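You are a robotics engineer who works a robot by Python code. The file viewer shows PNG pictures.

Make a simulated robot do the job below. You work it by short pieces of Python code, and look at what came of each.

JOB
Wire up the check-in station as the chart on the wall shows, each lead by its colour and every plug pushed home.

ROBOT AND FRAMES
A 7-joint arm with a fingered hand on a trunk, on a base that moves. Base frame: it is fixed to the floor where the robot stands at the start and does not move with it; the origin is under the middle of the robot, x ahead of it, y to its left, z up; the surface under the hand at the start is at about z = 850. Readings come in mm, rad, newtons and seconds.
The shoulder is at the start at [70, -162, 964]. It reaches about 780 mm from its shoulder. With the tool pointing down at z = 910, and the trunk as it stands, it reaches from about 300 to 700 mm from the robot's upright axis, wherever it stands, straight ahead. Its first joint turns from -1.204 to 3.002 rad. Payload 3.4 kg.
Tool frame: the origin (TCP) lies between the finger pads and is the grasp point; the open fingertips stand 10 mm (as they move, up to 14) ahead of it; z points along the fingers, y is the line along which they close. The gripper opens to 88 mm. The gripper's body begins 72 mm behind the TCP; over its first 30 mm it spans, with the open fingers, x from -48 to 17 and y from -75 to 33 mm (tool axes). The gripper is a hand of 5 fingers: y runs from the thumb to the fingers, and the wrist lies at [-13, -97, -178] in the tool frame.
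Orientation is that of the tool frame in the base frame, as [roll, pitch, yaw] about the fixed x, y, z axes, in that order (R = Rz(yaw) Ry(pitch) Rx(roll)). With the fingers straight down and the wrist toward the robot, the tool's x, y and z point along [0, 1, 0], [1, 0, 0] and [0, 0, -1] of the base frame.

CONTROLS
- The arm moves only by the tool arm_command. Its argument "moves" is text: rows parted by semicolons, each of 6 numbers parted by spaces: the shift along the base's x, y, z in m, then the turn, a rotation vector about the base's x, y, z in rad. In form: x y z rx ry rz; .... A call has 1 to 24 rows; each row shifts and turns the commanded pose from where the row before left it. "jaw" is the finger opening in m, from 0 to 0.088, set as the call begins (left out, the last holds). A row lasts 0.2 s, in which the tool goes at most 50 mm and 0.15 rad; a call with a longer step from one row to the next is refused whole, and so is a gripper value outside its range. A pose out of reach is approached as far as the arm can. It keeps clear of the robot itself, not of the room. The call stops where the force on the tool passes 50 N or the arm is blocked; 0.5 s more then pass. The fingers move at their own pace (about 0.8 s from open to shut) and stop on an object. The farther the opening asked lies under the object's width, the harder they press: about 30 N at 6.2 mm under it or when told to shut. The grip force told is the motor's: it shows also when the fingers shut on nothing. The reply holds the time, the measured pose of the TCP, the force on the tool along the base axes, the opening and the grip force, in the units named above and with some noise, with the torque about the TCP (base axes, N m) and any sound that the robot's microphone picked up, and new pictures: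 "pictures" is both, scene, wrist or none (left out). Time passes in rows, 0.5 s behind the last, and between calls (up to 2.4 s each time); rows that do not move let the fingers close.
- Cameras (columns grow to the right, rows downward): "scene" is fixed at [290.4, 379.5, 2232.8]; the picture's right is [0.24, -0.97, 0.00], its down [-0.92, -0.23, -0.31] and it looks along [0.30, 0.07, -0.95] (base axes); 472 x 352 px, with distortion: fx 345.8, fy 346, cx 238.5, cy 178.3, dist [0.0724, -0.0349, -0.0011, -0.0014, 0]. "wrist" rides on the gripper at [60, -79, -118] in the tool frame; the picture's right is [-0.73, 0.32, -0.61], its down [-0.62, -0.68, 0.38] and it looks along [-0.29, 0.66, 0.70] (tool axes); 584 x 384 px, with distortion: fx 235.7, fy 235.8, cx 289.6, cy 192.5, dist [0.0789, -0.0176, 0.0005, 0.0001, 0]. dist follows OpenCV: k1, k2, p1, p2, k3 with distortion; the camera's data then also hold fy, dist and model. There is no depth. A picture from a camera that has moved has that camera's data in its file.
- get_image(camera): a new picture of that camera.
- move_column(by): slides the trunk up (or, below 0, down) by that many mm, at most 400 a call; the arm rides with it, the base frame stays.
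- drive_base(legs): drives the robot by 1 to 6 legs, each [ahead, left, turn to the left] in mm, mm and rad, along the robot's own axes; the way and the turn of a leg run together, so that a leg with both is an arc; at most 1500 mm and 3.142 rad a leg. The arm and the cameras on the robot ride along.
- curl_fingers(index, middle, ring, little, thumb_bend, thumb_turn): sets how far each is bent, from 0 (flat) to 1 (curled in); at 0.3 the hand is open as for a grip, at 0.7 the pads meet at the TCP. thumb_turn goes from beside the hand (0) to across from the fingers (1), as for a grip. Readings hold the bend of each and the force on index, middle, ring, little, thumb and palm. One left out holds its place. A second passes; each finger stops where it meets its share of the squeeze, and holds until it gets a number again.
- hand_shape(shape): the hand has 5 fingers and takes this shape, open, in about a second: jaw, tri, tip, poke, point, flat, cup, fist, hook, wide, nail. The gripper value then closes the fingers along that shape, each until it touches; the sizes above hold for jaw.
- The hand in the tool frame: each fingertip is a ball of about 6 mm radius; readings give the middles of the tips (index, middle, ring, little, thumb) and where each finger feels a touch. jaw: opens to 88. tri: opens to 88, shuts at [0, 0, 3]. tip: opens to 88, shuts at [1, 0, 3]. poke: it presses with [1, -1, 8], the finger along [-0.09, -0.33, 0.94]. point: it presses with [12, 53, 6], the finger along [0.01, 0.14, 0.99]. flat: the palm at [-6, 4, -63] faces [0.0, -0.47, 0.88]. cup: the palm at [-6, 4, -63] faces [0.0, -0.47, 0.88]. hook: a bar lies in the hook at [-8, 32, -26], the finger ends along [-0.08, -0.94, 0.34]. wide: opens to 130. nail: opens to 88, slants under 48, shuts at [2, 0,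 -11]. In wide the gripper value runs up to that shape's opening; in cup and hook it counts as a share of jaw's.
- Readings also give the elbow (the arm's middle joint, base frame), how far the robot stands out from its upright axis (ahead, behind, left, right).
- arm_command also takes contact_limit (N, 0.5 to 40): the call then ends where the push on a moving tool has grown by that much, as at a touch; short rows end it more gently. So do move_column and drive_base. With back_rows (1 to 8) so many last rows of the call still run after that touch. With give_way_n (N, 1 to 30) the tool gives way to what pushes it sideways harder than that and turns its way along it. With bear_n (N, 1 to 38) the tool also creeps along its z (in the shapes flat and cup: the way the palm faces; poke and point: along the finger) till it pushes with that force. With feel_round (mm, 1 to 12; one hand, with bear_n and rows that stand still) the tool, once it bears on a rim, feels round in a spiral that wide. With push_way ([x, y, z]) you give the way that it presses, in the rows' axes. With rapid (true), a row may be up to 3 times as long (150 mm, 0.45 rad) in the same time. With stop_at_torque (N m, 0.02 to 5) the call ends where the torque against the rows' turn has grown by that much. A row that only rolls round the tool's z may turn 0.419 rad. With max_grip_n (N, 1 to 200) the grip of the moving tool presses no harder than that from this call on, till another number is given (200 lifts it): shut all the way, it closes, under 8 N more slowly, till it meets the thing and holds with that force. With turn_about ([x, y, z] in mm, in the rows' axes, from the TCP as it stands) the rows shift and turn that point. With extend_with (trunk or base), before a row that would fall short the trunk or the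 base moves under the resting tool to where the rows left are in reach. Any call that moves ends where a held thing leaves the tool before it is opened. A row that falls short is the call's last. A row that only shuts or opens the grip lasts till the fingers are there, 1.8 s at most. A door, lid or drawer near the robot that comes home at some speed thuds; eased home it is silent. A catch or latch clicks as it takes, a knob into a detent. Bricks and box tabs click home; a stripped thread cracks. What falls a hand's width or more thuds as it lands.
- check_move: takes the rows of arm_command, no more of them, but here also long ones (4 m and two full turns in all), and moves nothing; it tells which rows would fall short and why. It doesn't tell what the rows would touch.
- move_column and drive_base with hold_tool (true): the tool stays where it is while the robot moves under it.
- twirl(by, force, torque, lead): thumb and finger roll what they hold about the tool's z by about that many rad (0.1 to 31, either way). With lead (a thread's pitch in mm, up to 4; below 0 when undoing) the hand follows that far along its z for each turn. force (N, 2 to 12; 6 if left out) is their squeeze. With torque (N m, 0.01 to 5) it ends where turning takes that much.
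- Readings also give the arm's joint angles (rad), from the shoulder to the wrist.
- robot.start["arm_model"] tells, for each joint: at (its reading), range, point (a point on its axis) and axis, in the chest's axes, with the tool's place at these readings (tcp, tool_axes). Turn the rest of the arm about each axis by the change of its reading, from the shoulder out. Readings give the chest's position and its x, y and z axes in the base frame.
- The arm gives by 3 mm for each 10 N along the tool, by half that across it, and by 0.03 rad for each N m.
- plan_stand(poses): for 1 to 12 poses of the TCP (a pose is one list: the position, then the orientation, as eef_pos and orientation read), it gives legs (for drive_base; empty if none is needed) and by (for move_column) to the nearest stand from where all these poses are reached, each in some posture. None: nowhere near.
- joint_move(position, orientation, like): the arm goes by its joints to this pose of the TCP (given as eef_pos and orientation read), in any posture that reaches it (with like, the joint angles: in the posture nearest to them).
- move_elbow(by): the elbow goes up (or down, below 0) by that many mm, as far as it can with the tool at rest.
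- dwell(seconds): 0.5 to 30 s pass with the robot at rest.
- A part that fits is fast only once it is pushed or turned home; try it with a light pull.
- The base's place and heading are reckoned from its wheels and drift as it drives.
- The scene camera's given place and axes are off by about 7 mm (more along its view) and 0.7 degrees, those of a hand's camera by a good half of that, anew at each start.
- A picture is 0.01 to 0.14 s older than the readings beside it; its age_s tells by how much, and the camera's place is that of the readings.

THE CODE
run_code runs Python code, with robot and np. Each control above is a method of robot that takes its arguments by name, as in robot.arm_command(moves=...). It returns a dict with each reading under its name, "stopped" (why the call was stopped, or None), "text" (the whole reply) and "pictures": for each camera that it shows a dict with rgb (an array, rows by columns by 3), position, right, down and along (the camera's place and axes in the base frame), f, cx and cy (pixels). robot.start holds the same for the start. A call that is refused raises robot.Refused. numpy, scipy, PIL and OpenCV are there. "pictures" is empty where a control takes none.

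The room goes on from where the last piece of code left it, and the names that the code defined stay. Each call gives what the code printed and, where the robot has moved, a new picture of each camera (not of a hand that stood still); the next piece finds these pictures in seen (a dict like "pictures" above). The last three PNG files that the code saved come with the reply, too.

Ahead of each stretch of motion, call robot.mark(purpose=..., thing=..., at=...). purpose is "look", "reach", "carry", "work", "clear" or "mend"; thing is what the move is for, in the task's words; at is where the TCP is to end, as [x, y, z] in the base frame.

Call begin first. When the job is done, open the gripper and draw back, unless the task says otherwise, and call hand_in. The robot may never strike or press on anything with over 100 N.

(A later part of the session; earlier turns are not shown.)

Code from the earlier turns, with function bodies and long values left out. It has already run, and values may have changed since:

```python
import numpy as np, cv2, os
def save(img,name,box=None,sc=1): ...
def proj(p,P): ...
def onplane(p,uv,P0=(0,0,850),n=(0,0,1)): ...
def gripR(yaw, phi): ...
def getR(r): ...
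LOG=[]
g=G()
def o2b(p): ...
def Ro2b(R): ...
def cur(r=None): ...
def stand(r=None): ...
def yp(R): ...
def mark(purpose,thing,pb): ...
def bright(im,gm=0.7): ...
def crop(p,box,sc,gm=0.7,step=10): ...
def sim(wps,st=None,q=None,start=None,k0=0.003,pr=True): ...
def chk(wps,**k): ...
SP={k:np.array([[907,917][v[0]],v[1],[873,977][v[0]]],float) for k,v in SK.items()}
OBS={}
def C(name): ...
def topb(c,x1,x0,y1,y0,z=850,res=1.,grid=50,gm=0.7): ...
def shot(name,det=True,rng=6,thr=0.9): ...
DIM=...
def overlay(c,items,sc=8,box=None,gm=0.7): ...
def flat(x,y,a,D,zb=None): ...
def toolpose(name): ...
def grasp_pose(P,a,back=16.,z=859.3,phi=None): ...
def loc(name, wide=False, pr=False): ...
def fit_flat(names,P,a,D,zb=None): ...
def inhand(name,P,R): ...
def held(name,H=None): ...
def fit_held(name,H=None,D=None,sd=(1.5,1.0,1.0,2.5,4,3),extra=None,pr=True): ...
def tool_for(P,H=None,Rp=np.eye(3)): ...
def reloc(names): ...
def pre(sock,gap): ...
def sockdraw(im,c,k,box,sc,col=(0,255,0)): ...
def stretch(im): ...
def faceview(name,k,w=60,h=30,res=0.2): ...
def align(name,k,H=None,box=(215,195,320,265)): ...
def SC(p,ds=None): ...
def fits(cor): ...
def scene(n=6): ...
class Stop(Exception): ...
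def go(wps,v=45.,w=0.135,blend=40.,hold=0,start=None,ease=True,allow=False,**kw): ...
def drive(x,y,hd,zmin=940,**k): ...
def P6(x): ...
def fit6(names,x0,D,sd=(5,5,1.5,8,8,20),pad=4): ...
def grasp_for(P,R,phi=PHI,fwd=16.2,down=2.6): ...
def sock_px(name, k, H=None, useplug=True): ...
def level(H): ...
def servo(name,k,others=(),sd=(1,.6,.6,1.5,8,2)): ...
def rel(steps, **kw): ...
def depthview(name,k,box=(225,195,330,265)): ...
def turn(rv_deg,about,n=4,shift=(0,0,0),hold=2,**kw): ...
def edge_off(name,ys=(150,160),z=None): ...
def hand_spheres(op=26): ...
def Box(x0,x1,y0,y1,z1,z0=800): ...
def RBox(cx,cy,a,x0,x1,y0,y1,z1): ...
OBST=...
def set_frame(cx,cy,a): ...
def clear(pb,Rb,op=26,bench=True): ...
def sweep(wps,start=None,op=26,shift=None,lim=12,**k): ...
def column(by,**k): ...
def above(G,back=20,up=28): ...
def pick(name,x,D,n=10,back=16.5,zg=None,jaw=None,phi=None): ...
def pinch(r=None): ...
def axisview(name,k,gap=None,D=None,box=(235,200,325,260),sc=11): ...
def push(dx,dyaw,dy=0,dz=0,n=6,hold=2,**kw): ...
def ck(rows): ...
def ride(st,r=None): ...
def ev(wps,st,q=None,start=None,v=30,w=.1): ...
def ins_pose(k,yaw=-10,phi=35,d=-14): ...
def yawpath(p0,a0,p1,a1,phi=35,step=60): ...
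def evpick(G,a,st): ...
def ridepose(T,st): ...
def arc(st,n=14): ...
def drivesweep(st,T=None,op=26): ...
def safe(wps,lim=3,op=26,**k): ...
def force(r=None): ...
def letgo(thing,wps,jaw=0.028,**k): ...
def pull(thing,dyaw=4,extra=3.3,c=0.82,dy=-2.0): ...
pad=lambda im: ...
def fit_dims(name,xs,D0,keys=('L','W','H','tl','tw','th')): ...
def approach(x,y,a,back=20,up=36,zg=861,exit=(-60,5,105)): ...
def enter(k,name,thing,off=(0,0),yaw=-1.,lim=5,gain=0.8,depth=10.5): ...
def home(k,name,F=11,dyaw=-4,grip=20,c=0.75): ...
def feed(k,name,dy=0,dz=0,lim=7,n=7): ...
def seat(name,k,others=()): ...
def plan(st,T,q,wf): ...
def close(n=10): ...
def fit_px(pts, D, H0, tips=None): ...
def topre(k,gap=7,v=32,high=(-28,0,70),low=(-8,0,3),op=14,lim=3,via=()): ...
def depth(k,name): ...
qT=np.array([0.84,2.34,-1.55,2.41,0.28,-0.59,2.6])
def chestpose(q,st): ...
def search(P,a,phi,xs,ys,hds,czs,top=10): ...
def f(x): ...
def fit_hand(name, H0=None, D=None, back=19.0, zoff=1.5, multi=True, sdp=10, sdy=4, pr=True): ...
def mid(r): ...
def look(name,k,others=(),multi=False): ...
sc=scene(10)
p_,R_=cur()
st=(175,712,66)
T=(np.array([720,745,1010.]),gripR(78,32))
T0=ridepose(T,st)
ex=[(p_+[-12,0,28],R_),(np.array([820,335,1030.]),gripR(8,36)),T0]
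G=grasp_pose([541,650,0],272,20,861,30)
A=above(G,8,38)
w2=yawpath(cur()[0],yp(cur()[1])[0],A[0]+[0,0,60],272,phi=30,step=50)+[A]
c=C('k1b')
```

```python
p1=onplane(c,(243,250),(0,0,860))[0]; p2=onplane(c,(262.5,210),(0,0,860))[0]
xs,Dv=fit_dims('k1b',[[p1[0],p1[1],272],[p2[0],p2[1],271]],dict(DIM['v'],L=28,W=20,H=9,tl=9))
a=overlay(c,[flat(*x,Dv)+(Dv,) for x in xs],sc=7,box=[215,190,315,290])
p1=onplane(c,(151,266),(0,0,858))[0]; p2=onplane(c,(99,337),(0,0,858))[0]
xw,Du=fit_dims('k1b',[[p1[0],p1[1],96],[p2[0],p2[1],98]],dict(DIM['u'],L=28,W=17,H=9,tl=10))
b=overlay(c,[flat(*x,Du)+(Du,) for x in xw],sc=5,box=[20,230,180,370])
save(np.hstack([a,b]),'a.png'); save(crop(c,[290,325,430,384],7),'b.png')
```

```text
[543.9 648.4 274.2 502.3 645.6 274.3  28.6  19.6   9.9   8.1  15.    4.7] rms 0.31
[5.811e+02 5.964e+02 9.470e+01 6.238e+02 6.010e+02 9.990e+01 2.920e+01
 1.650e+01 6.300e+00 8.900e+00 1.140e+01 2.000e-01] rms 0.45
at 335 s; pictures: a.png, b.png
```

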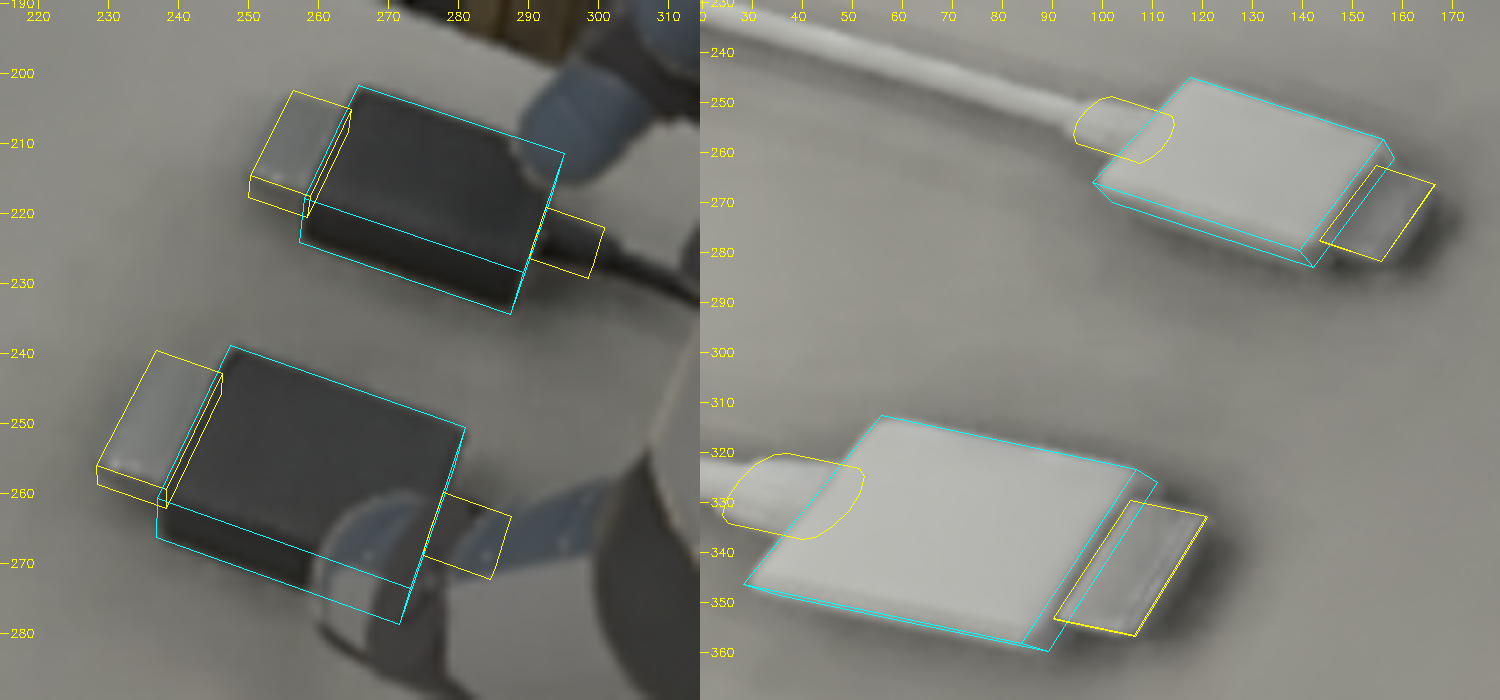

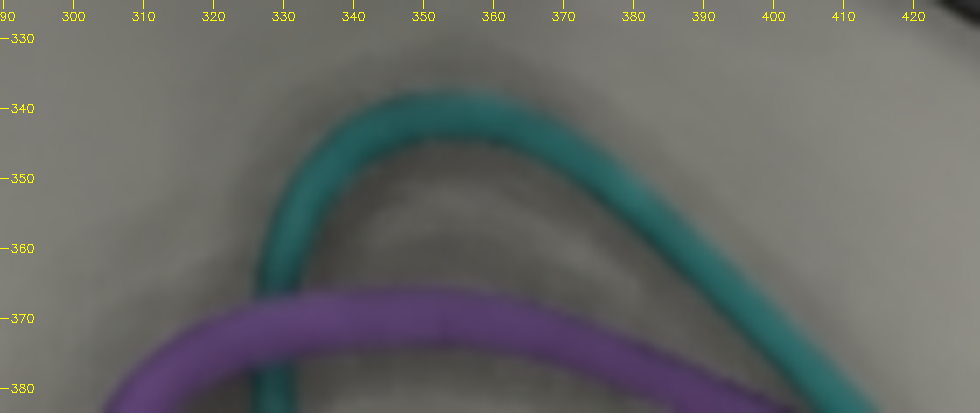

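```python
DIM['v']=dict(Dv,tl=8.8,tw=14.3,th=4.6); DIM['u']=dict(Du,H=8.2,tl=10.2,tw=12,th=4.5)
def pick(name,x,D,n=10,back=19,zg=860.9,phi=35,op=32):
    G=grasp_pose([x[0],x[1],0],x[2],back,zg,phi); t0=toolpose(name); assert sweep([G],op=op,start=t0)>2
    r=go([(G[0]+[0,0,10]+(t0[0]-G[0])*[0.1,0.1,0],G[1]),G],v=13,blend=8,start=t0,hold=1)
    if max(r['finger forces'])>6: raise Stop('finger pressed on something')
    if r.get('touch') and any(a is not None for a in r['touch']): rel([(0,0,0.9)])
    r=close(n); g.D=D; g.n=n; nm=name+'_g'; shot(nm,rng=5); loc(nm)
    m,_=mid(g.r); H=inhand(nm,*flat(*x,D)); H=fit_hand(nm,H,multi=False,sdp=3); g.H=g.H0=level(H)
    if g.r['gripper_force']<0.5*n: print('   WEAK GRIP')
    return np.hstack([overlay(C(name),[flat(*x,D)+(D,)]),overlay(C(nm),[held(nm,H)+(D,)])])
im=pick('k1b',xs[0],DIM['v'],n=18,phi=31,op=38); save(im,'a.png'); print(pinch())
p_,R_=cur()
T0=(np.array([690,640,1175.]),gripR(62,33))
wps=[(p_+[0,-2,50],R_)]+yawpath(p_+[5,-5,130],274,T0[0],62,phi=32,step=50)
sweep(wps,op=20); print(chk(wps)); sim(wps); st=(183,480,36); drivesweep(st,T0)
```

```text
clearance: all over 12
t 337.2 tcp [542.5 668.5 863.3] yaw/tilt/roll [-85.8, 31.2, 0.4] F [-0.  -0.6 -1.3] w 38.3 gf 0.2 q [ 0.85  1.17 -2.12  1.52 -1.14  0.98  1.26] stop: None
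     joints allow a turn about the tool's z of: [0.873, -1.92]
     stops so far: 1, the hardest at 54 N
t 339.0 tcp [542.6 668.5 863.3] yaw/tilt/roll [-85.8, 31.2, 0.4] F [ 0.6 -0.5 -0.2] w 14.4 gf 18.2 q [ 0.85  1.17 -2.12  1.52 -1.14  0.98  1.26] stop: None
     mean force: [-0.11, 0.02, -0.08]
     touch: [[0.1, 8.8, 2.8], -, -, -, [-0.2, -12.3, 2.9]]
     joints allow a turn about the tool's z of: [0.873, -1.92]
     stops so far: 1, the hardest at 54 N
    [16.3, 0.0, 0.1, 0.1, 16.5, 0.1] [-0.1, 11.1, 3.4] [0.7, -16.0, 2.2]
k1b_g 
   hand: pinch in plug [-17.7   0.4   4.2] rpy [-1.  -2.5  1.7] line 0.1 rms 0.29
(array([545.21174363, 666.94912145, 861.07544764]), array([27.02316048,  1.90383523,  1.61685157]))
   clearance: all over 12
every row is in reach
   [543. 666. 913.] err 0.0 marg 0.35 [ 0.98  1.32 -2.13  1.71 -1.22  1.07  1.36] elbow [ 648.  659. 1294.] low 1256.0
   [ 576.  659. 1030.] err 0.0 marg 0.17 [ 1.07  1.8  -1.95  1.73 -0.81  1.25  1.47] elbow [ 613.  546. 1374.] low 1294.0
   [ 605.  654. 1066.] err 0.0 marg 0.17 [ 1.04  2.03 -1.99  1.67 -0.37  1.09  1.58] elbow [ 571.  498. 1410.] low 1374.0
   [ 633.  649. 1102.] err 0.0 marg 0.25 [ 1.06  2.31 -2.03  1.84 -0.05  0.75  1.79] elbow [ 505.  454. 1444.] low 1410.0
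   [ 662.  645. 1139.] err 2.8 marg 0.00 [ 1.07  2.57 -1.99  2.17  0.3   0.16  1.93] elbow [ 435.  431. 1470.] low 1445.0
   [ 690.  640. 1175.] err 39.9 marg 0.00 [ 1.13  2.57 -1.81  2.49  0.38 -0.71  2.44] elbow [ 435.  427. 1459.] low 1450.0
   drive: clearance (192, 'sign', 0, [690.0, 640.0, 1175.0]) base x max 194 hand [[690.0, 640.0, 1175.0], [669.0, 374.0, 1175.0], [593.0, 159.0, 1175.0]]
at 339 s; pictures: scene, wrist, a.png
```

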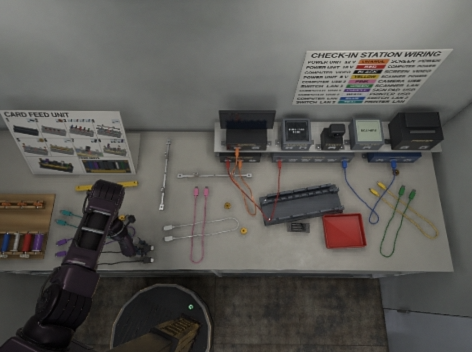

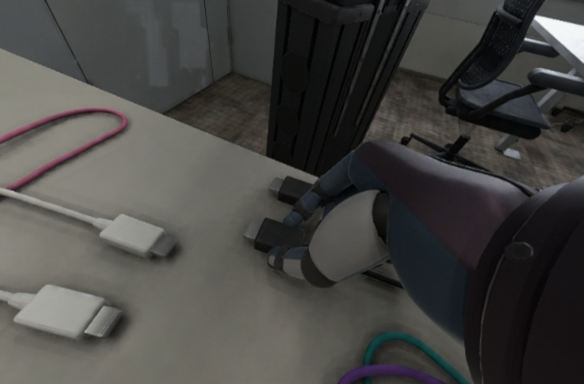

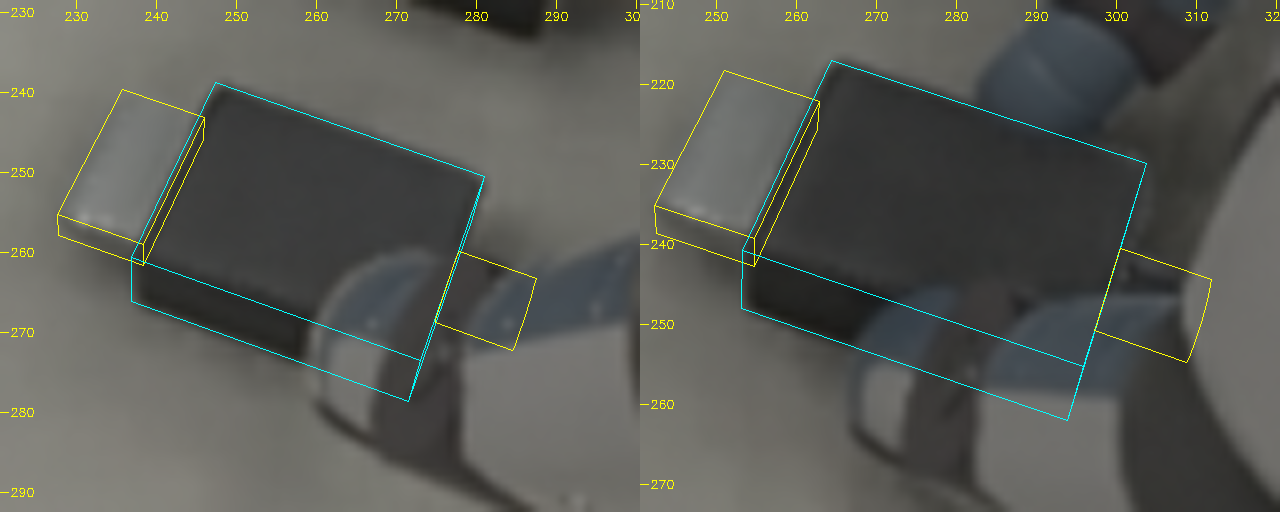

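```python
print(DIM); print({k:(v[0].round(),v[1].round()) for k,v in OBST.items()})
print(SP)
print(np.round(stand(),1), cur()[0].round(1), yp(cur()[1]), g.r['joint angles'])
```

```text
{'p': {'L': np.float64(28.108857727145114), 'W': np.float64(10.917323879830809), 'H': np.float64(9.52525425494509), 'tl': np.float64(9.923091022147819), 'tw': 5.5, 'th': 5.5, 'rnd': True}, 'l': {'L': np.float64(28.177402278633238), 'W': np.float64(14.682825722468017), 'H': np.float64(10.668611363059178), 'tl': 11.3, 'tw': 11.2, 'th': 7.5, 'rnd': False}, 'u': {'L': np.float64(29.212571917484592), 'W': np.float64(16.49182248150653), 'H': 8.2, 'tl': 10.2, 'tw': 12, 'th': 4.5, 'rnd': False}, 'v': {'L': np.float64(28.631248906701593), 'W': np.float64(19.55785484498154), 'H': np.float64(9.850948469774101), 'tl': 8.8, 'tw': 14.3, 'th': 4.6, 'rnd': False}, 'po': {'L': 29.0, 'W': 11.2, 'H': 10.2, 'tl': np.float64(9.923091022147819), 'tw': 5.5, 'th': 5.5, 'rnd': True}}
{'PU': (array([972., 304., 858.]), array([68., 82., 58.])), 'comp': (array([972.,   4., 858.]), array([ 68., 162.,  58.])), 'switch': (array([ 972., -329.,  858.]), array([68., 91., 58.])), 'shelf': (array([980., -42., 944.]), array([ 70., 438.,   6.])), 'upper': (array([980., -42., 981.]), array([ 60., 404.,  32.])), 'printer': (array([ 980., -370., 1006.]), array([60., 74., 56.])), 'camhead': (array([ 960.,  -55., 1050.]), array([25., 30., 40.])), 'monitor': (array([ 980.,  280., 1110.]), array([ 20., 105.,  90.])), 'wall': (array([1125.,  400., 1650.]), array([  75., 1100.,  850.])), 'rwall': (array([ 350., -672., 1650.]), array([850., 128., 850.])), 'tray': (array([ 617., -108.,  835.]), array([68., 78., 35.])), 'heatsink': (array([628.,  70., 838.]), array([22., 45., 38.])), 'rail': (array([845., 410., 834.]), array([ 10., 160.,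  34.])), 'rail2': (array([852., 620., 832.]), array([158.,  12.,  32.])), 'board': (array([ 638., 1205.,  852.]), array([128., 155.,  52.])), 'sign': (array([945., 968., 940.]), array([ 95., 232., 140.])), 'f_rear': (array([764.,  60., 852.]), array([ 15., 160.,  52.])), 'f_front': (array([677.,  43., 851.]), array([  6., 160.,  51.])), 'f_plate': (array([722.,  52., 830.]), array([ 57., 160.,  30.])), 'f_pinRR': (array([784., -85., 860.]), array([ 4.,  4., 60.])), 'f_pinRL': (array([728., 202., 860.]), array([ 4.,  4., 60.])), 'f_pinFR': (array([ 707., -100.,  860.]), array([ 4.,  4., 60.])), 'f_pinFL': (array([651., 187., 860.]), array([ 4.,  4., 60.])), 'fork': (array([845., 335., 846.]), array([ 4., 12., 46.])), 'nut1': (array([ 860., -345.,  832.]), array([12., 12., 32.])), 'nut2': (array([717., 355., 832.]), array([12., 12., 32.])), 'nut3': (array([613., 288., 832.]), array([12., 12., 32.])), 'nut4': (array([662., 775., 832.]), array([12., 12., 32.]))}
{'PU19': array([905.13999751, 355.08711173, 875.63774719]), 'PU12': array([905.13999751, 302.9920545 , 875.63774719]), 'PU5': array([905.13999751, 251.217366  , 875.63774719]), 'cPOW': array([905.13999751, 138.59434658, 875.63774719]), 'cVID': array([905.13999751,  84.65715862, 875.63774719]), 'USB1': array([905.13999751,  30.73697838, 875.63774719]), 'USB2': array([905.13999751, -23.03218389, 875.63774719]), 'USB3': array([905.13999751, -76.99188879, 875.63774719]), 'cLAN': array([ 905.13999751, -130.95121534,  875.63774719]), 'LAN1': array([ 905.13999751, -274.44389231,  875.63774719]), 'LAN2': array([ 905.13999751, -330.25168943,  875.63774719]), 'LAN3': array([ 905.13999751, -385.94393505,  875.63774719]), 'sPOW': array([921.13426921, 313.7       , 971.39361162]), 'sVID': array([921.13426921, 242.13776516, 971.39361162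]), 'scPOW': array([921.13426921, 110.55166829, 971.39361162]), 'scLAN': array([921.13426921,  56.64249421, 971.39361162]), 'cam': array([921.13426921, -56.08935327, 971.39361162]), 'sign': array([ 921.13426921, -190.72860861,  971.39361162]), 'prUSB': array([ 921.13426921, -334.4149299 ,  971.39361162]), 'prLAN': array([ 921.13426921, -406.21956786,  971.39361162])}
[ 174.2  710.2   66.3 1361.8] [542.6 668.5 863.3] (np.float64(-85.8), np.float64(31.2), np.float64(0.4)) [0.853, 1.173, -2.121, 1.52, -1.138, 0.977, 1.262]
at 339 s; pictures: none, as the robot has not moved
```

```python
c=scene(6); save(topb(c,1050,440,1150,-560,res=1.2),'a.png')
p=shot('tmp',det=False); save(bright(p['rgb']),'b.png',sc=2)
print(g.r['gripper_force'],g.r['grip_width'],g.r['finger forces'])
```

```text
18.2 14.4 [16.3, 0.0, 0.1, 0.1, 16.5, 0.1]
at 339 s; pictures: a.png, b.png
```

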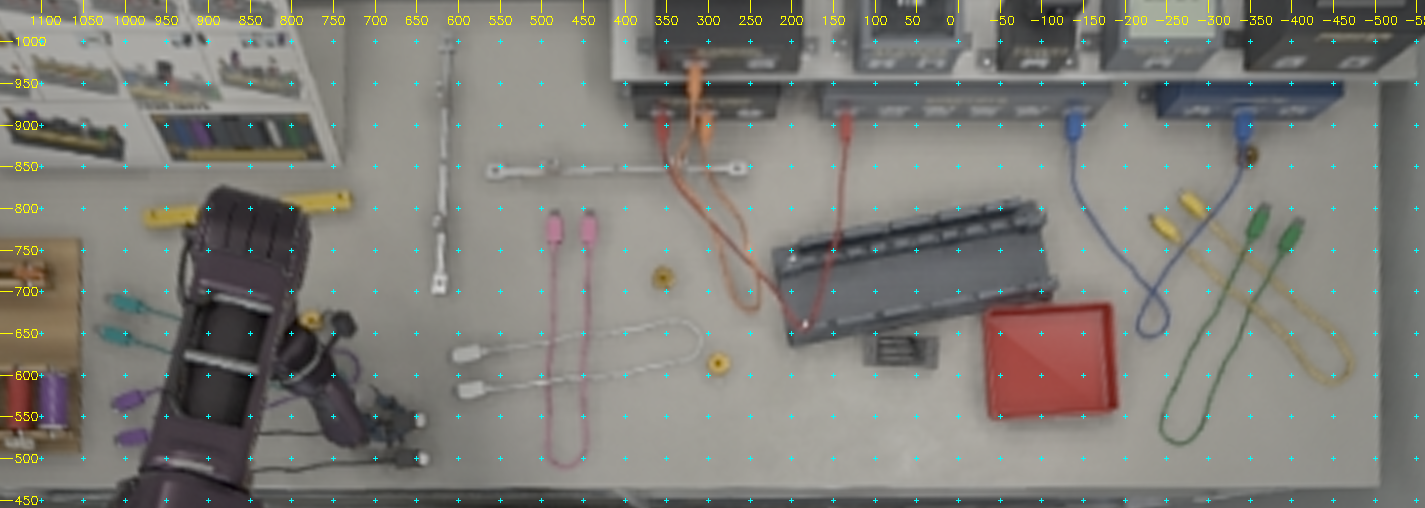

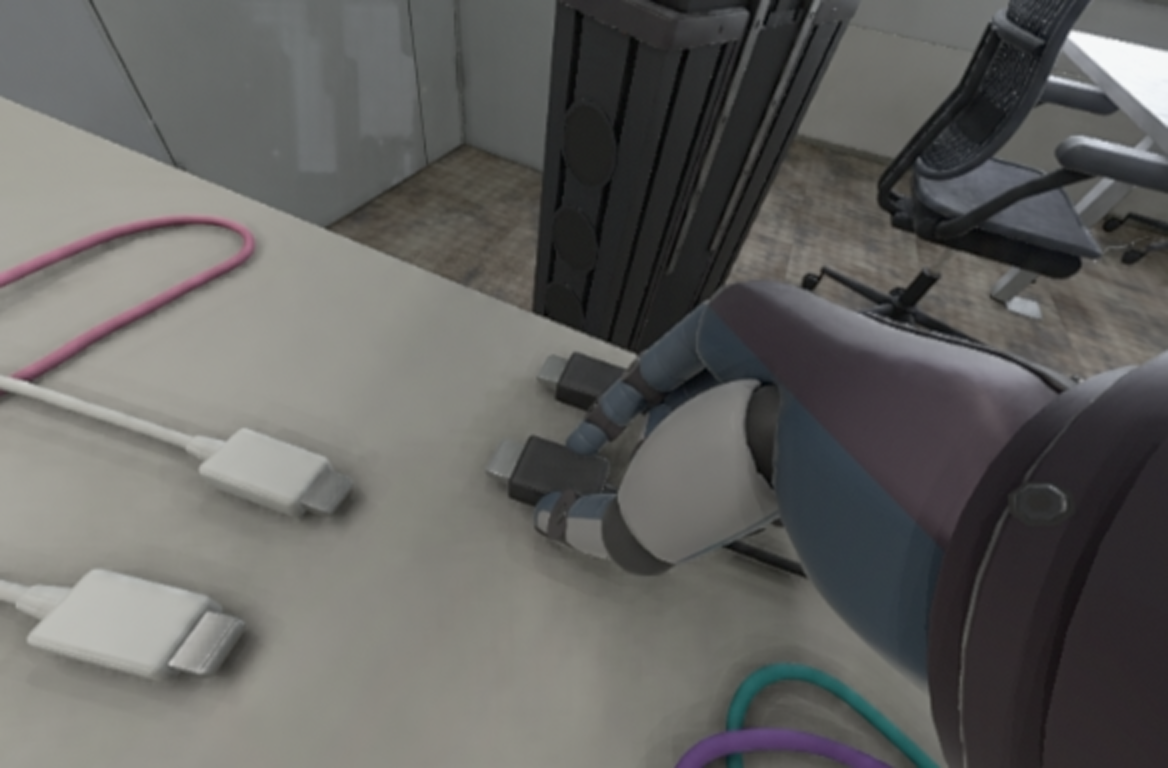

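```python
p_,R_=cur()
for T0 in [((720,660,1160),70),((700,620,1150),60),((690,640,1175),62),((700,600,1120),50)]:
    wps=[(p_+[0,-2,50],R_)]+yawpath(p_+[5,-5,130],274,T0[0],T0[1],phi=32,step=50)
    print(T0); q,mm,ww=sim(wps); print(chk(wps))
```

```text
((720, 660, 1160), 70)
   [543. 666. 913.] err 0.0 marg 0.35 [ 0.98  1.32 -2.13  1.71 -1.22  1.07  1.36] elbow [ 648.  659. 1294.] low 1256.0
   [ 582.  663. 1027.] err 0.0 marg 0.15 [ 1.09  1.77 -1.95  1.7  -0.82  1.27  1.46] elbow [ 617.  553. 1369.] low 1294.0
   [ 617.  662. 1060.] err 0.0 marg 0.15 [ 1.05  1.97 -1.97  1.61 -0.39  1.13  1.57] elbow [ 584.  510. 1400.] low 1370.0
   [ 651.  661. 1093.] err 0.0 marg 0.29 [ 1.06  2.21 -2.01  1.74 -0.07  0.81  1.8 ] elbow [ 530.  467. 1431.] low 1400.0
   [ 686.  661. 1127.] err 0.0 marg 0.12 [ 1.07  2.44 -1.97  2.05  0.23  0.24  1.98] elbow [ 471.  441. 1459.] low 1431.0
   [ 720.  660. 1160.] err 0.0 marg 0.03 [ 1.19  2.52 -1.82  2.35  0.43 -0.6   2.28] elbow [ 447.  426. 1442.] low 1442.0
every row is in reach
((700, 620, 1150), 60)
   [543. 666. 913.] err 0.0 marg 0.35 [ 0.98  1.32 -2.13  1.71 -1.22  1.07  1.36] elbow [ 648.  659. 1294.] low 1256.0
   [ 578.  655. 1025.] err 0.0 marg 0.18 [ 1.06  1.79 -1.97  1.71 -0.8   1.24  1.44] elbow [ 614.  548. 1373.] low 1294.0
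   [ 609.  646. 1056.] err 0.0 marg 0.18 [ 1.05  2.01 -2.04  1.63 -0.33  1.09  1.52] elbow [ 575.  501. 1405.] low 1373.0
   [ 639.  637. 1087.] err 0.0 marg 0.29 [ 1.08  2.28 -2.1   1.77  0.01  0.76  1.72] elbow [ 511.  455. 1436.] low 1405.0
   [ 670.  629. 1119.] err 0.0 marg 0.02 [ 1.12  2.55 -2.06  2.09  0.37  0.18  1.84] elbow [ 437.  426. 1454.] low 1436.0
   [ 700.  620. 1150.] err 39.2 marg 0.00 [ 1.25  2.57 -1.91  2.41  0.35 -0.71  2.37] elbow [ 430.  417. 1429.] low 1422.0
every row is in reach
((690, 640, 1175), 62)
   [543. 666. 913.] err 0.0 marg 0.35 [ 0.98  1.32 -2.13  1.71 -1.22  1.07  1.36] elbow [ 648.  659. 1294.] low 1256.0
   [ 576.  659. 1030.] err 0.0 marg 0.17 [ 1.07  1.8  -1.95  1.73 -0.81  1.25  1.47] elbow [ 613.  546. 1374.] low 1294.0
   [ 605.  654. 1066.] err 0.0 marg 0.17 [ 1.04  2.03 -1.99  1.67 -0.37  1.09  1.58] elbow [ 571.  498. 1410.] low 1374.0
   [ 633.  649. 1102.] err 0.0 marg 0.25 [ 1.06  2.31 -2.03  1.84 -0.05  0.75  1.79] elbow [ 505.  454. 1444.] low 1410.0
   [ 662.  645. 1139.] err 2.8 marg 0.00 [ 1.07  2.57 -1.99  2.17  0.3   0.16  1.93] elbow [ 435.  431. 1470.] low 1445.0
   [ 690.  640. 1175.] err 39.9 marg 0.00 [ 1.13  2.57 -1.81  2.49  0.38 -0.71  2.44] elbow [ 435.  427. 1459.] low 1450.0
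every row is in reach
((700, 600, 1120), 50)
   [543. 666. 913.] err 0.0 marg 0.35 [ 0.98  1.32 -2.13  1.71 -1.22  1.07  1.36] elbow [ 648.  659. 1294.] low 1256.0
   [ 578.  651. 1019.] err 0.0 marg 0.21 [ 1.04  1.78 -1.99  1.69 -0.76  1.21  1.41] elbow [ 615.  549. 1372.] low 1294.0
   [ 609.  638. 1044.] err 0.0 marg 0.21 [ 1.06  2.   -2.12  1.6  -0.25  1.06  1.47] elbow [ 576.  501. 1402.] low 1373.0
   [ 639.  625. 1069.] err 0.0 marg 0.28 [ 1.12  2.28 -2.2   1.76  0.11  0.71  1.64] elbow [ 508.  451. 1428.] low 1402.0
   [ 670.  613. 1095.] err 9.7 marg 0.00 [ 1.26  2.57 -2.15  2.1   0.49  0.05  1.7 ] elbow [ 426.  415. 1423.] low 1423.0
   [ 700.  600. 1120.] err 53.1 marg 0.00 [ 1.32  2.57 -2.04  2.4   0.22 -0.88  2.55] elbow [ 426.  412. 1410.] low 1386.0
every row is in reach
at 339 s; pictures: scene, wrist
```

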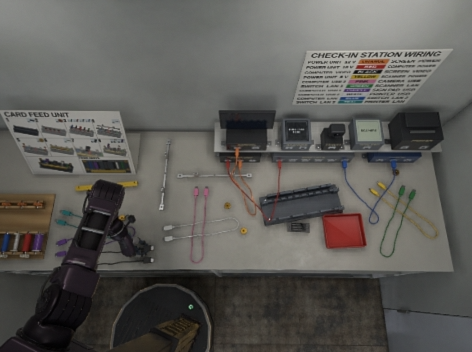

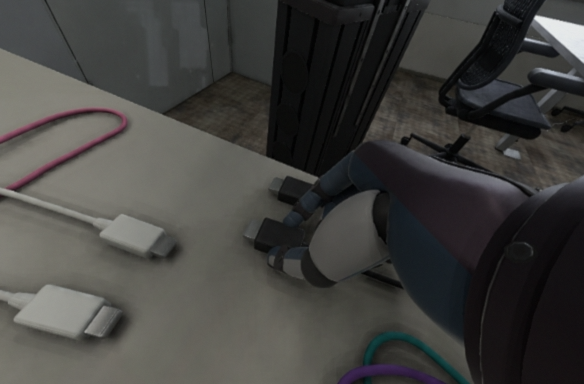

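```python
print(qT); am=robot.start['arm_model']; print([j['range'] for j in am['joints']] if 'joints' in am else am)
for r in LOG[-40:]:
    try:
        print(r['time_s'],o2b(r['eef_pos']).round(),[float(a) for a in yp(Ro2b(getR(r)))],np.round(r['joint angles'],2),np.round(stand(r)))
    except Exception as e: print(e)
```

```text
[ 0.84  2.34 -1.55  2.41  0.28 -0.59  2.6 ]
{'at': [2.47366, 0.11362, -2.11063, 0.79447, 2.11499, -1.40988, 0.56531], 'range': [[-1.15192, 2.96706], [-0.40143, 2.56563], [-2.56563, 2.56563], [0.03491, 2.51327], [-2.86234, 2.86234], [-1.41372, 1.41372], [-3.00197, 3.00197]], 'point': [[69.2, -94.2, 0.1], [69.2, -160.8, 0.2], [126.1, -171.2, 72.6], [272.3, -171.3, 234.5], [339.2, -146.4, 286.5], [474.4, -52.5, 352.9], [507.5, -52.5, 309.0]], 'axis': [[0.0, -1.0, 0.0009], [0.7857, -0.0006, -0.6187], [0.6147, -0.1126, 0.7807], [-0.6379, 0.5111, 0.576], [0.7617, 0.529, 0.3741], [0.4274, -0.8442, 0.3236], [0.6027, -0.0007, -0.798]], 'slides': [False, False, False, False, False, False, False], 'tcp': [571.5, -40.1, 175.2], 'tool_axes': [[0.0001, 1.0, -0.0008], [1.0, -0.0001, 0.0011], [0.0011, -0.0008, -1.0]]}
259.1 [862. 304. 880.] [9.9, 25.3, 1.4] [ 0.59  1.56 -1.19  1.15  0.92 -0.82  2.28] [ 172.  699.   36. 1188.]
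261.5 [874. 302. 881.] [2.9, 30.3, 1.0] [ 0.61  1.5  -1.16  1.1   0.82 -0.88  2.44] [ 172.  699.   36. 1188.]
263.0 [878. 302. 882.] [-0.2, 30.2, 1.1] [ 0.64  1.46 -1.14  1.04  0.82 -0.94  2.43] [ 172.  699.   36. 1186.]
265.0 [884. 304. 882.] [-5.4, 29.8, 0.8] [ 0.69  1.38 -1.11  0.95  0.8  -1.03  2.41] [ 172.  699.   36. 1186.]
266.3 [877. 305. 880.] [1.1, 30.1, 1.0] [ 0.61  1.48 -1.14  1.09  0.82 -0.92  2.45] [ 173.  699.   36. 1188.]
267.2 [874. 303. 881.] [0.8, 30.1, 0.8] [ 0.61  1.48 -1.14  1.08  0.82 -0.92  2.44] [ 172.  699.   36. 1188.]
270.3 [664. 457. 960.] [47.8, 30.0, 0.3] [ 0.89  2.2  -1.66  2.38  0.18 -0.74  2.67] [ 172.  699.   36. 1191.]
271.8 [ 664.  457. 1035.] [47.9, 30.1, 0.2] [ 0.88  2.2  -1.65  2.39  0.19 -0.74  2.66] [ 172.  699.   36. 1263.]
274.9 [ 726.  184. 1035.] [72.1, 30.0, 0.2] [ 0.88  2.2  -1.65  2.39  0.19 -0.74  2.66] [ 183.  200.   60. 1262.]
280.2 [560. 144. 899.] [-127.5, 25.2, 0.0] [ 1.03  1.71 -1.94  1.84 -0.89  1.04  1.47] [ 183.  200.   60. 1264.]
280.6 [562. 146. 899.] [-127.5, 25.1, 0.1] [ 1.03  1.7  -1.94  1.84 -0.89  1.04  1.46] [ 183.  200.   60. 1264.]
281.9 [555. 140. 861.] [-129.4, 25.8, -0.1] [ 0.96  1.6  -2.02  1.74 -0.79  0.94  1.35] [ 183.  200.   60. 1264.]
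282.7 [557. 140. 860.] [-129.4, 25.8, -0.1] [ 0.96  1.6  -2.02  1.74 -0.78  0.94  1.35] [ 183.  200.   60. 1264.]
283.8 [557. 140. 859.] [-129.4, 25.8, -0.0] [ 0.96  1.6  -2.02  1.74 -0.79  0.93  1.35] [ 183.  200.   60. 1264.]
289.1 [ 735.  148. 1047.] [58.7, 26.9, -0.0] [ 0.85  2.23 -1.57  2.41  0.4  -0.92  2.68] [ 183.  200.   60. 1263.]
290.1 [ 744.  148. 1051.] [49.9, 26.9, 0.3] [ 0.84  2.18 -1.5   2.4   0.52 -1.07  2.73] [ 183.  200.   60. 1263.]
293.5 [ 672.  435. 1050.] [26.1, 27.0, 0.2] [ 0.84  2.18 -1.5   2.4   0.52 -1.07  2.73] [ 178.  710.   37. 1264.]
295.4 [673. 434. 942.] [26.1, 27.0, 0.2] [ 0.84  2.18 -1.49  2.4   0.52 -1.07  2.73] [ 179.  710.   37. 1152.]
297.6 [774. 389. 864.] [18.3, 30.0, 0.1] [ 0.87  1.84 -1.6   1.87  0.49 -0.96  2.8 ] [ 179.  710.   37. 1152.]
299.7 [774. 387. 876.] [18.3, 30.0, 0.1] [ 0.88  1.87 -1.57  1.89  0.52 -0.96  2.76] [ 179.  710.   37. 1152.]
301.0 [778. 377. 918.] [18.3, 30.0, 0.1] [ 0.88  1.95 -1.47  1.91  0.64 -0.97  2.62] [ 179.  710.   37. 1152.]
304.4 [779. 397. 867.] [-37.1, 11.1, -0.1] [-0.96  2.03  0.01  1.25  1.78 -1.3   2.81] [ 179.  710.   37. 1151.]
305.0 [779. 398. 867.] [-37.1, 11.1, -0.1] [-0.97  2.05 -0.    1.25  1.81 -1.28  2.81] [ 179.  710.   37. 1154.]
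306.6 [779. 398. 867.] [-37.1, 11.1, -0.1] [-0.97  2.05 -0.    1.25  1.81 -1.28  2.81] [ 179.  710.   37. 1154.]
308.9 [815. 338. 934.] [-2.2, 36.8, 0.0] [ 0.14  1.93 -0.92  1.7   0.8  -0.98  3.02] [ 179.  710.   37. 1154.]
310.3 [814. 338. 994.] [-2.3, 36.8, 0.0] [ 0.16  1.92 -0.92  1.7   0.8  -0.99  3.01] [ 178.  710.   37. 1214.]
311.7 [885. 314. 972.] [0.2, 41.9, -0.2] [ 0.24  1.67 -0.83  1.32  0.69 -0.9   2.79] [ 178.  710.   37. 1210.]
314.1 [894. 313. 972.] [-1.5, 42.0, -0.1] [ 0.27  1.61 -0.77  1.25  0.68 -0.95  2.71] [ 179.  710.   37. 1210.]
315.5 [897. 312. 972.] [-5.8, 42.0, 0.0] [ 0.32  1.54 -0.72  1.2   0.66 -1.06  2.67] [ 178.  710.   36. 1211.]
317.9 [904. 313. 974.] [-11.0, 42.1, -0.2] [ 0.42  1.44 -0.67  1.11  0.58 -1.18  2.61] [ 178.  710.   37. 1211.]
319.1 [907. 314. 974.] [-16.0, 41.9, -0.2] [ 0.52  1.35 -0.64  1.01  0.5  -1.27  2.57] [ 178.  710.   37. 1210.]
320.7 [902. 314. 971.] [-2.8, 42.3, -0.2] [ 0.27  1.57 -0.72  1.21  0.66 -0.99  2.68] [ 179.  710.   37. 1212.]
321.5 [900. 313. 971.] [-2.9, 42.0, -0.0] [ 0.27  1.57 -0.72  1.21  0.66 -0.99  2.67] [ 178.  710.   37. 1211.]
324.6 [ 671.  472. 1010.] [48.9, 32.0, -0.0] [ 0.87  2.28 -1.58  2.41  0.25 -0.68  2.63] [ 179.  710.   37. 1211.]
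326.9 [ 670.  472. 1160.] [48.6, 32.2, 0.0] [ 0.87  2.28 -1.58  2.41  0.26 -0.68  2.64] [ 179.  710.   37. 1358.]
328.6 [ 720.  749. 1160.] [78.3, 32.0, 0.1] [ 0.87  2.28 -1.58  2.41  0.26 -0.68  2.63] [ 174.  710.   66. 1359.]
334.0 [553. 683. 973.] [-101.9, 29.7, -0.0] [ 1.04  1.55 -1.98  1.82 -1.09  1.18  1.44] [ 174.  710.   66. 1359.]
335.2 [539. 678. 900.] [-88.2, 30.1, -0.3] [ 0.95  1.28 -2.12  1.66 -1.16  1.03  1.34] [ 174.  710.   66. 1362.]
337.2 [543. 668. 863.] [-85.8, 31.2, 0.4] [ 0.85  1.17 -2.12  1.52 -1.14  0.98  1.26] [ 174.  710.   66. 1362.]
339.0 [543. 668. 863.] [-85.8, 31.2, 0.4] [ 0.85  1.17 -2.12  1.52 -1.14  0.98  1.26] [ 174.  710.   66. 1362.]
at 339 s; pictures: none, as the robot has not moved
```

```python
p_,R_=cur()
T0=((722,680,1160),70)
wps=[(p_+[0,-2,50],R_)]+yawpath(p_+[5,-5,130],274,T0[0],T0[1],phi=32,step=50)
q,mm,ww=sim(wps,pr=False); print(q.round(2),mm,ww); safe(wps,lim=-5,op=16)
mark('carry','black lead, first plug',SP['cVID']+[-25,0,5])
r=go(wps,v=40,blend=30,jaw=0.0,max_grip_n=18)
```

```text
[ 1.17  2.46 -1.79  2.38  0.41 -0.67  2.35] 0.081806459110914 0.0015353738482119577
   clearance: all over 12
t 344.3 tcp [ 695.8  675.4 1132.7] yaw/tilt/roll [102.3, 31.7, -0.3] F [ 0.8  0.5 -0.4] w 14.2 gf 17.9 q [ 1.09  2.46 -1.92  2.16 -0.01  0.02  2.33] stop: None
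     touch: [[-0.2, 9.9, 2.5], -, -, -, [0.0, -12.2, 1.1]]
     joints allow a turn about the tool's z of: [1.222, -1.745]
     stops so far: 1, the hardest at 54 N
t 346.6 tcp [ 722.8  679.1 1157.9] yaw/tilt/roll [70.1, 31.6, -0.1] F [-0.4 -0.1  0. ] w 14.2 gf 18.1 q [ 0.98  2.43 -1.74  2.38  0.25 -0.62  2.6 ] stop: None
     touch: [[-0.2, 8.9, 3.1], -, -, -, [0.3, -11.2, 2.1]]
     joints allow a turn about the tool's z of: [2.618, -0.698]
     stops so far: 1, the hardest at 54 N
at 347 s; pictures: scene, wrist
```

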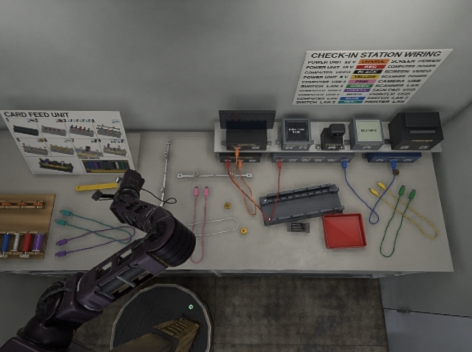

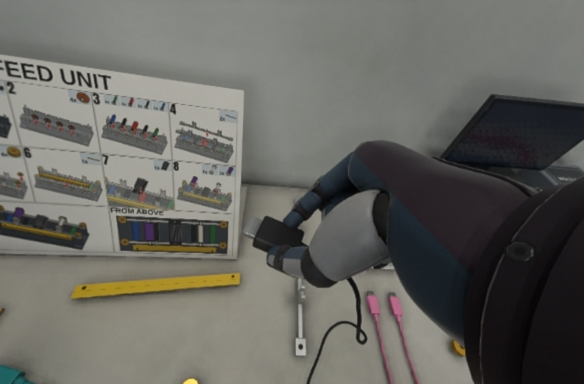

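```python
c=scene(6); save(topb(c,1050,440,1100,200,res=0.8),'a.png')
p=shot('tmp',det=False); H=fit_hand('tmp',g.H); save(np.hstack([overlay(C('tmp'),[held('tmp',H)+(g.D,)]),crop(p,[270,256,410,384],4)]),'b.png')
```

```text
hand: pinch in plug [-18.   -0.3   3.1] rpy [-1.6 -4.2 -1.1] line 0.1 rms 0.53
at 348 s; pictures: a.png, b.png
```

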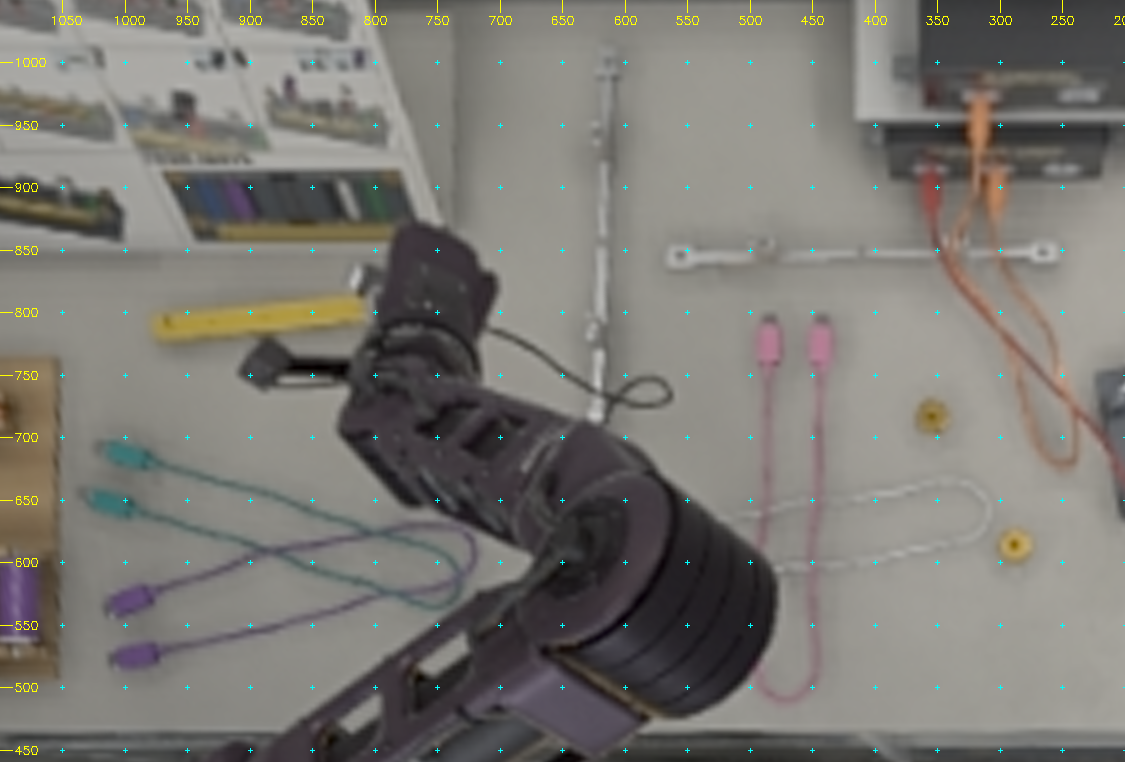

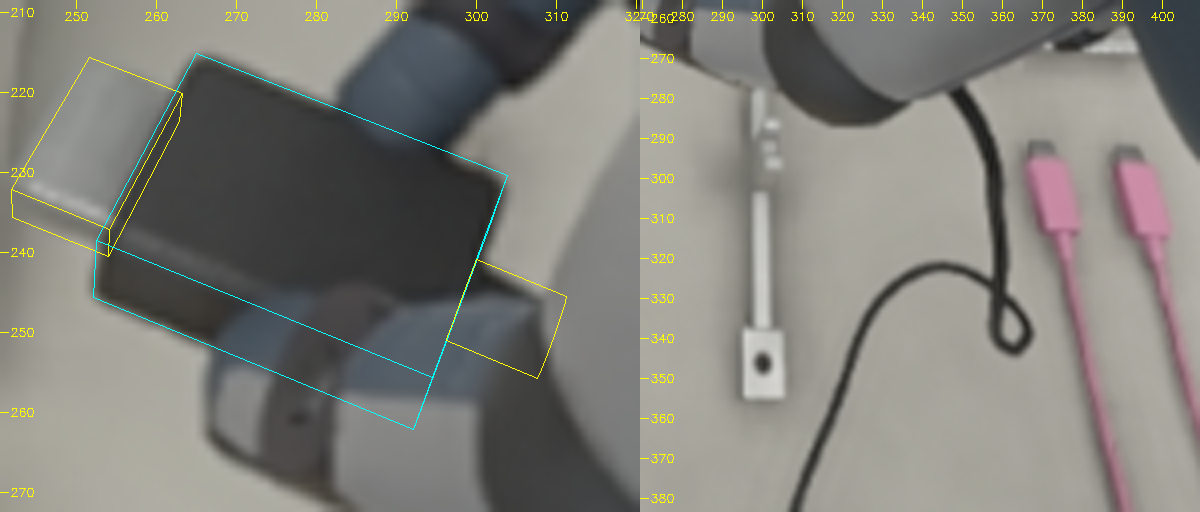

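```python
g.H=g.H0=level(H)
st=(178,478,36); drivesweep(st,op=16)
mark('carry','black lead, first plug',SP['cVID']+[-25,0,5])
drive(*st)
c=scene(6); save(topb(c,1050,440,900,-100,res=0.8),'a.png')
```

```text
drive: clearance (142, 'sign', 0, [723.0, 679.0, 1158.0]) base x max 192 hand [[723.0, 679.0, 1158.0], [709.0, 401.0, 1158.0], [636.0, 174.0, 1158.0]]
t 350.4 tcp [ 633.4  172.9 1158.8] yaw/tilt/roll [39.7, 31.7, -0.0] F [ 0.1  0.6 -0.8] w 14.2 gf 17.8 q [ 0.98  2.43 -1.74  2.38  0.25 -0.62  2.6 ] stop: None
     touch: [[0.2, 9.1, 2.9], -, -, -, [0.6, -12.3, 2.7]]
     stops so far: 1, the hardest at 54 N
   stand [ 177.4  478.1   35.8 1360.5]
at 350 s; pictures: scene, wrist, a.png
```

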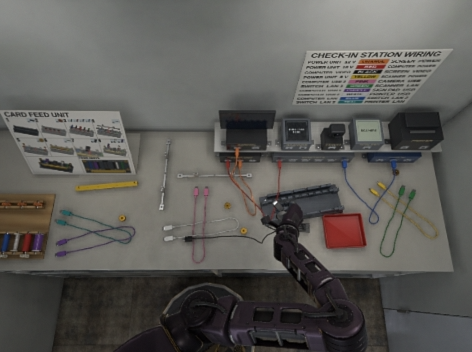

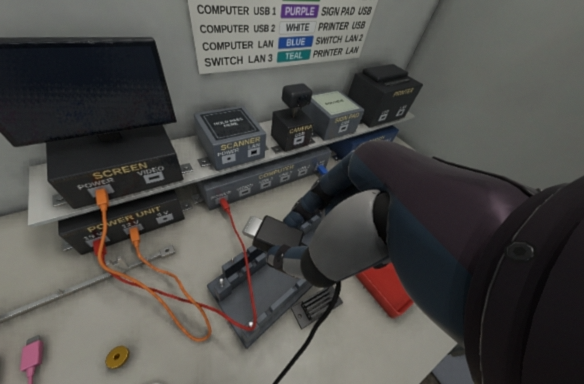

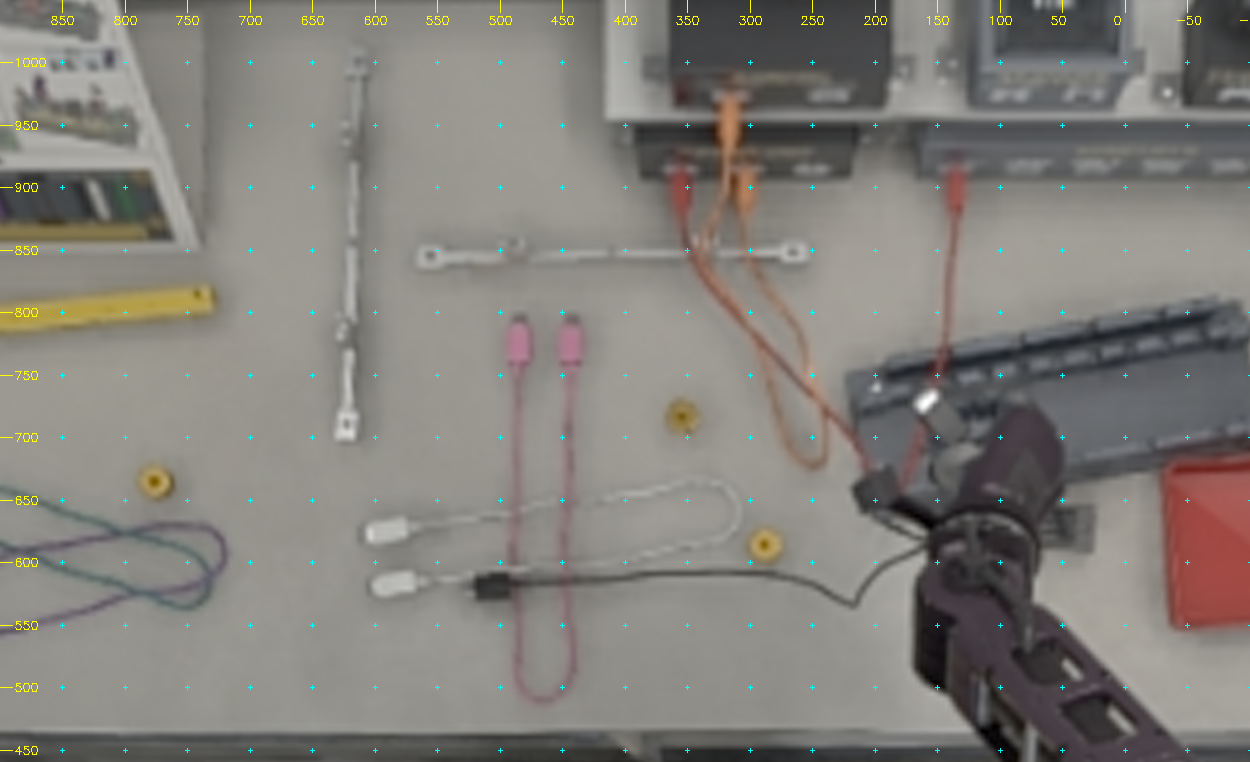

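```python
shot('k1',rng=10,thr=.85); reloc(['k1'])
p_,R_=cur(); print(p_.round(1),np.round(stand(),1))
for T in [((545,70,1165),25),((545,70,1165),15),((560,60,1165),20),((590,50,1170),20)]:
    wps=[(np.array(T[0],float),gripR(T[1],31))]
    print(T); sim(wps); print(chk(wps))
Tp=pre('cVID',7); print(Tp[0].round(1),yp(Tp[1]))
```

```text
k1  PU19(-2.2,1.5|0.73) PU12(-2.2,1.2|0.61) PU5(-2.5,0.8|0.98) cPOW(-2.8,1.2|0.73) cVID(-3.0,0.0|0.89) USB1(-3.2,-0.2|0.88) USB2(-3.8,-0.5|0.88) USB3(-3.8,-0.5|0.88) sPOW(-2.2,1.2|0.65) sVID(-2.5,0.8|0.98) scPOW(-3.0,0.5|0.99) scLAN(-3.2,0.0|0.97) cam(-4.2,-0.2|0.98) sign(-5.2,-0.8|0.95) prUSB(-7.0,-1.0|0.94) prLAN(-8.2,-1.0|0.88)
   odo 0.45 [ 2.3 -1.8  0. ] rms 0.33
[ 634.5  174.  1158.8] [ 177.3  477.4   36.  1360.5]
((545, 70, 1165), 25)
   [ 545.   70. 1165.] err 62.7 marg 0.00 [ 0.98  2.57 -1.97  2.31  0.1  -0.44  2.74] elbow [ 271.  111. 1488.] low 1477.0
would fall short: row 3, 4, 5 (row 3: joint 2, 7 at its end (1 is at the shoulder); short by 14.0 mm and 0.017 rad; another posture of the arm reaches the last pose; with
((545, 70, 1165), 15)
   [ 545.   70. 1165.] err 47.8 marg 0.00 [ 0.96  2.57 -1.94  2.37  0.21 -0.65  2.8 ] elbow [ 273.  112. 1492.] low 1477.0
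would fall short: row 3, 4, 5 (row 3: joint 2, 7 at its end (1 is at the shoulder); short by 4.0 mm and 0.017 rad; another posture of the arm reaches the last pose; with 
((560, 60, 1165), 20)
   [ 560.   60. 1165.] err 39.0 marg 0.00 [ 0.97  2.57 -1.92  2.28  0.21 -0.53  2.74] elbow [ 272.  112. 1491.] low 1477.0
would fall short: row 4, 5 (row 4: joint 2, 7 at its end (1 is at the shoulder); short by 19.0 mm and 0.052 rad; another posture of the arm reaches the last pose; with ex
((590, 50, 1170), 20)
   [ 590.   50. 1170.] err 6.0 marg 0.00 [ 0.94  2.57 -1.85  2.19  0.33 -0.51  2.69] elbow [ 277.  115. 1498.] low 1477.0
every row is in reach
[869.7  82.6 881. ] (np.float64(1.1), np.float64(30.8), np.float64(0.1))
at 351 s; pictures: scene, wrist
```

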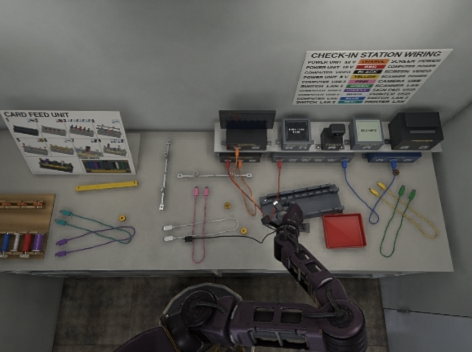

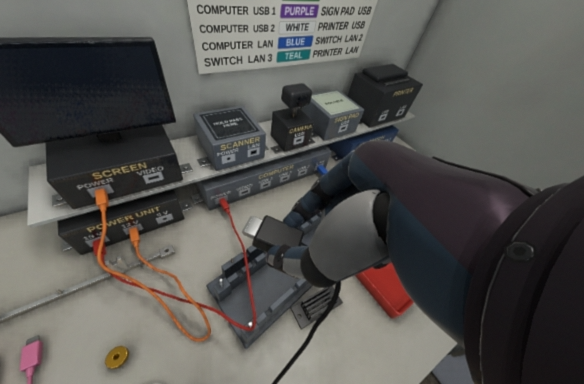

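```python
wps=[(np.array([608,45,1168.]),gripR(14,31))]
q,mm,ww=sim(wps); safe(wps,op=16)
mark('carry','black lead, first plug',SP['cVID']+[-25,0,5])
go(wps,v=30)
c=scene(6); save(topb(c,1050,440,900,-100,res=0.8),'a.png')
```

```text
[ 608.   45. 1168.] err 0.0 marg 0.06 [ 0.93  2.51 -1.8   2.17  0.43 -0.64  2.71] elbow [ 295.  110. 1494.] low 1477.0
   clearance: all over 12
t 352.4 tcp [ 608.    44.1 1168.9] yaw/tilt/roll [14.1, 31.1, 0.2] F [-0.1 -0.9 -0.5] w 14.2 gf 17.9 q [ 0.93  2.52 -1.78  2.18  0.44 -0.64  2.71] stop: None
     touch: [[-0.1, 9.3, 3.3], -, -, -, [0.8, -12.7, 2.5]]
     joints allow a turn about the tool's z of: [2.443, -0.524]
     stops so far: 1, the hardest at 54 N
at 352 s; pictures: scene, wrist, a.png
```

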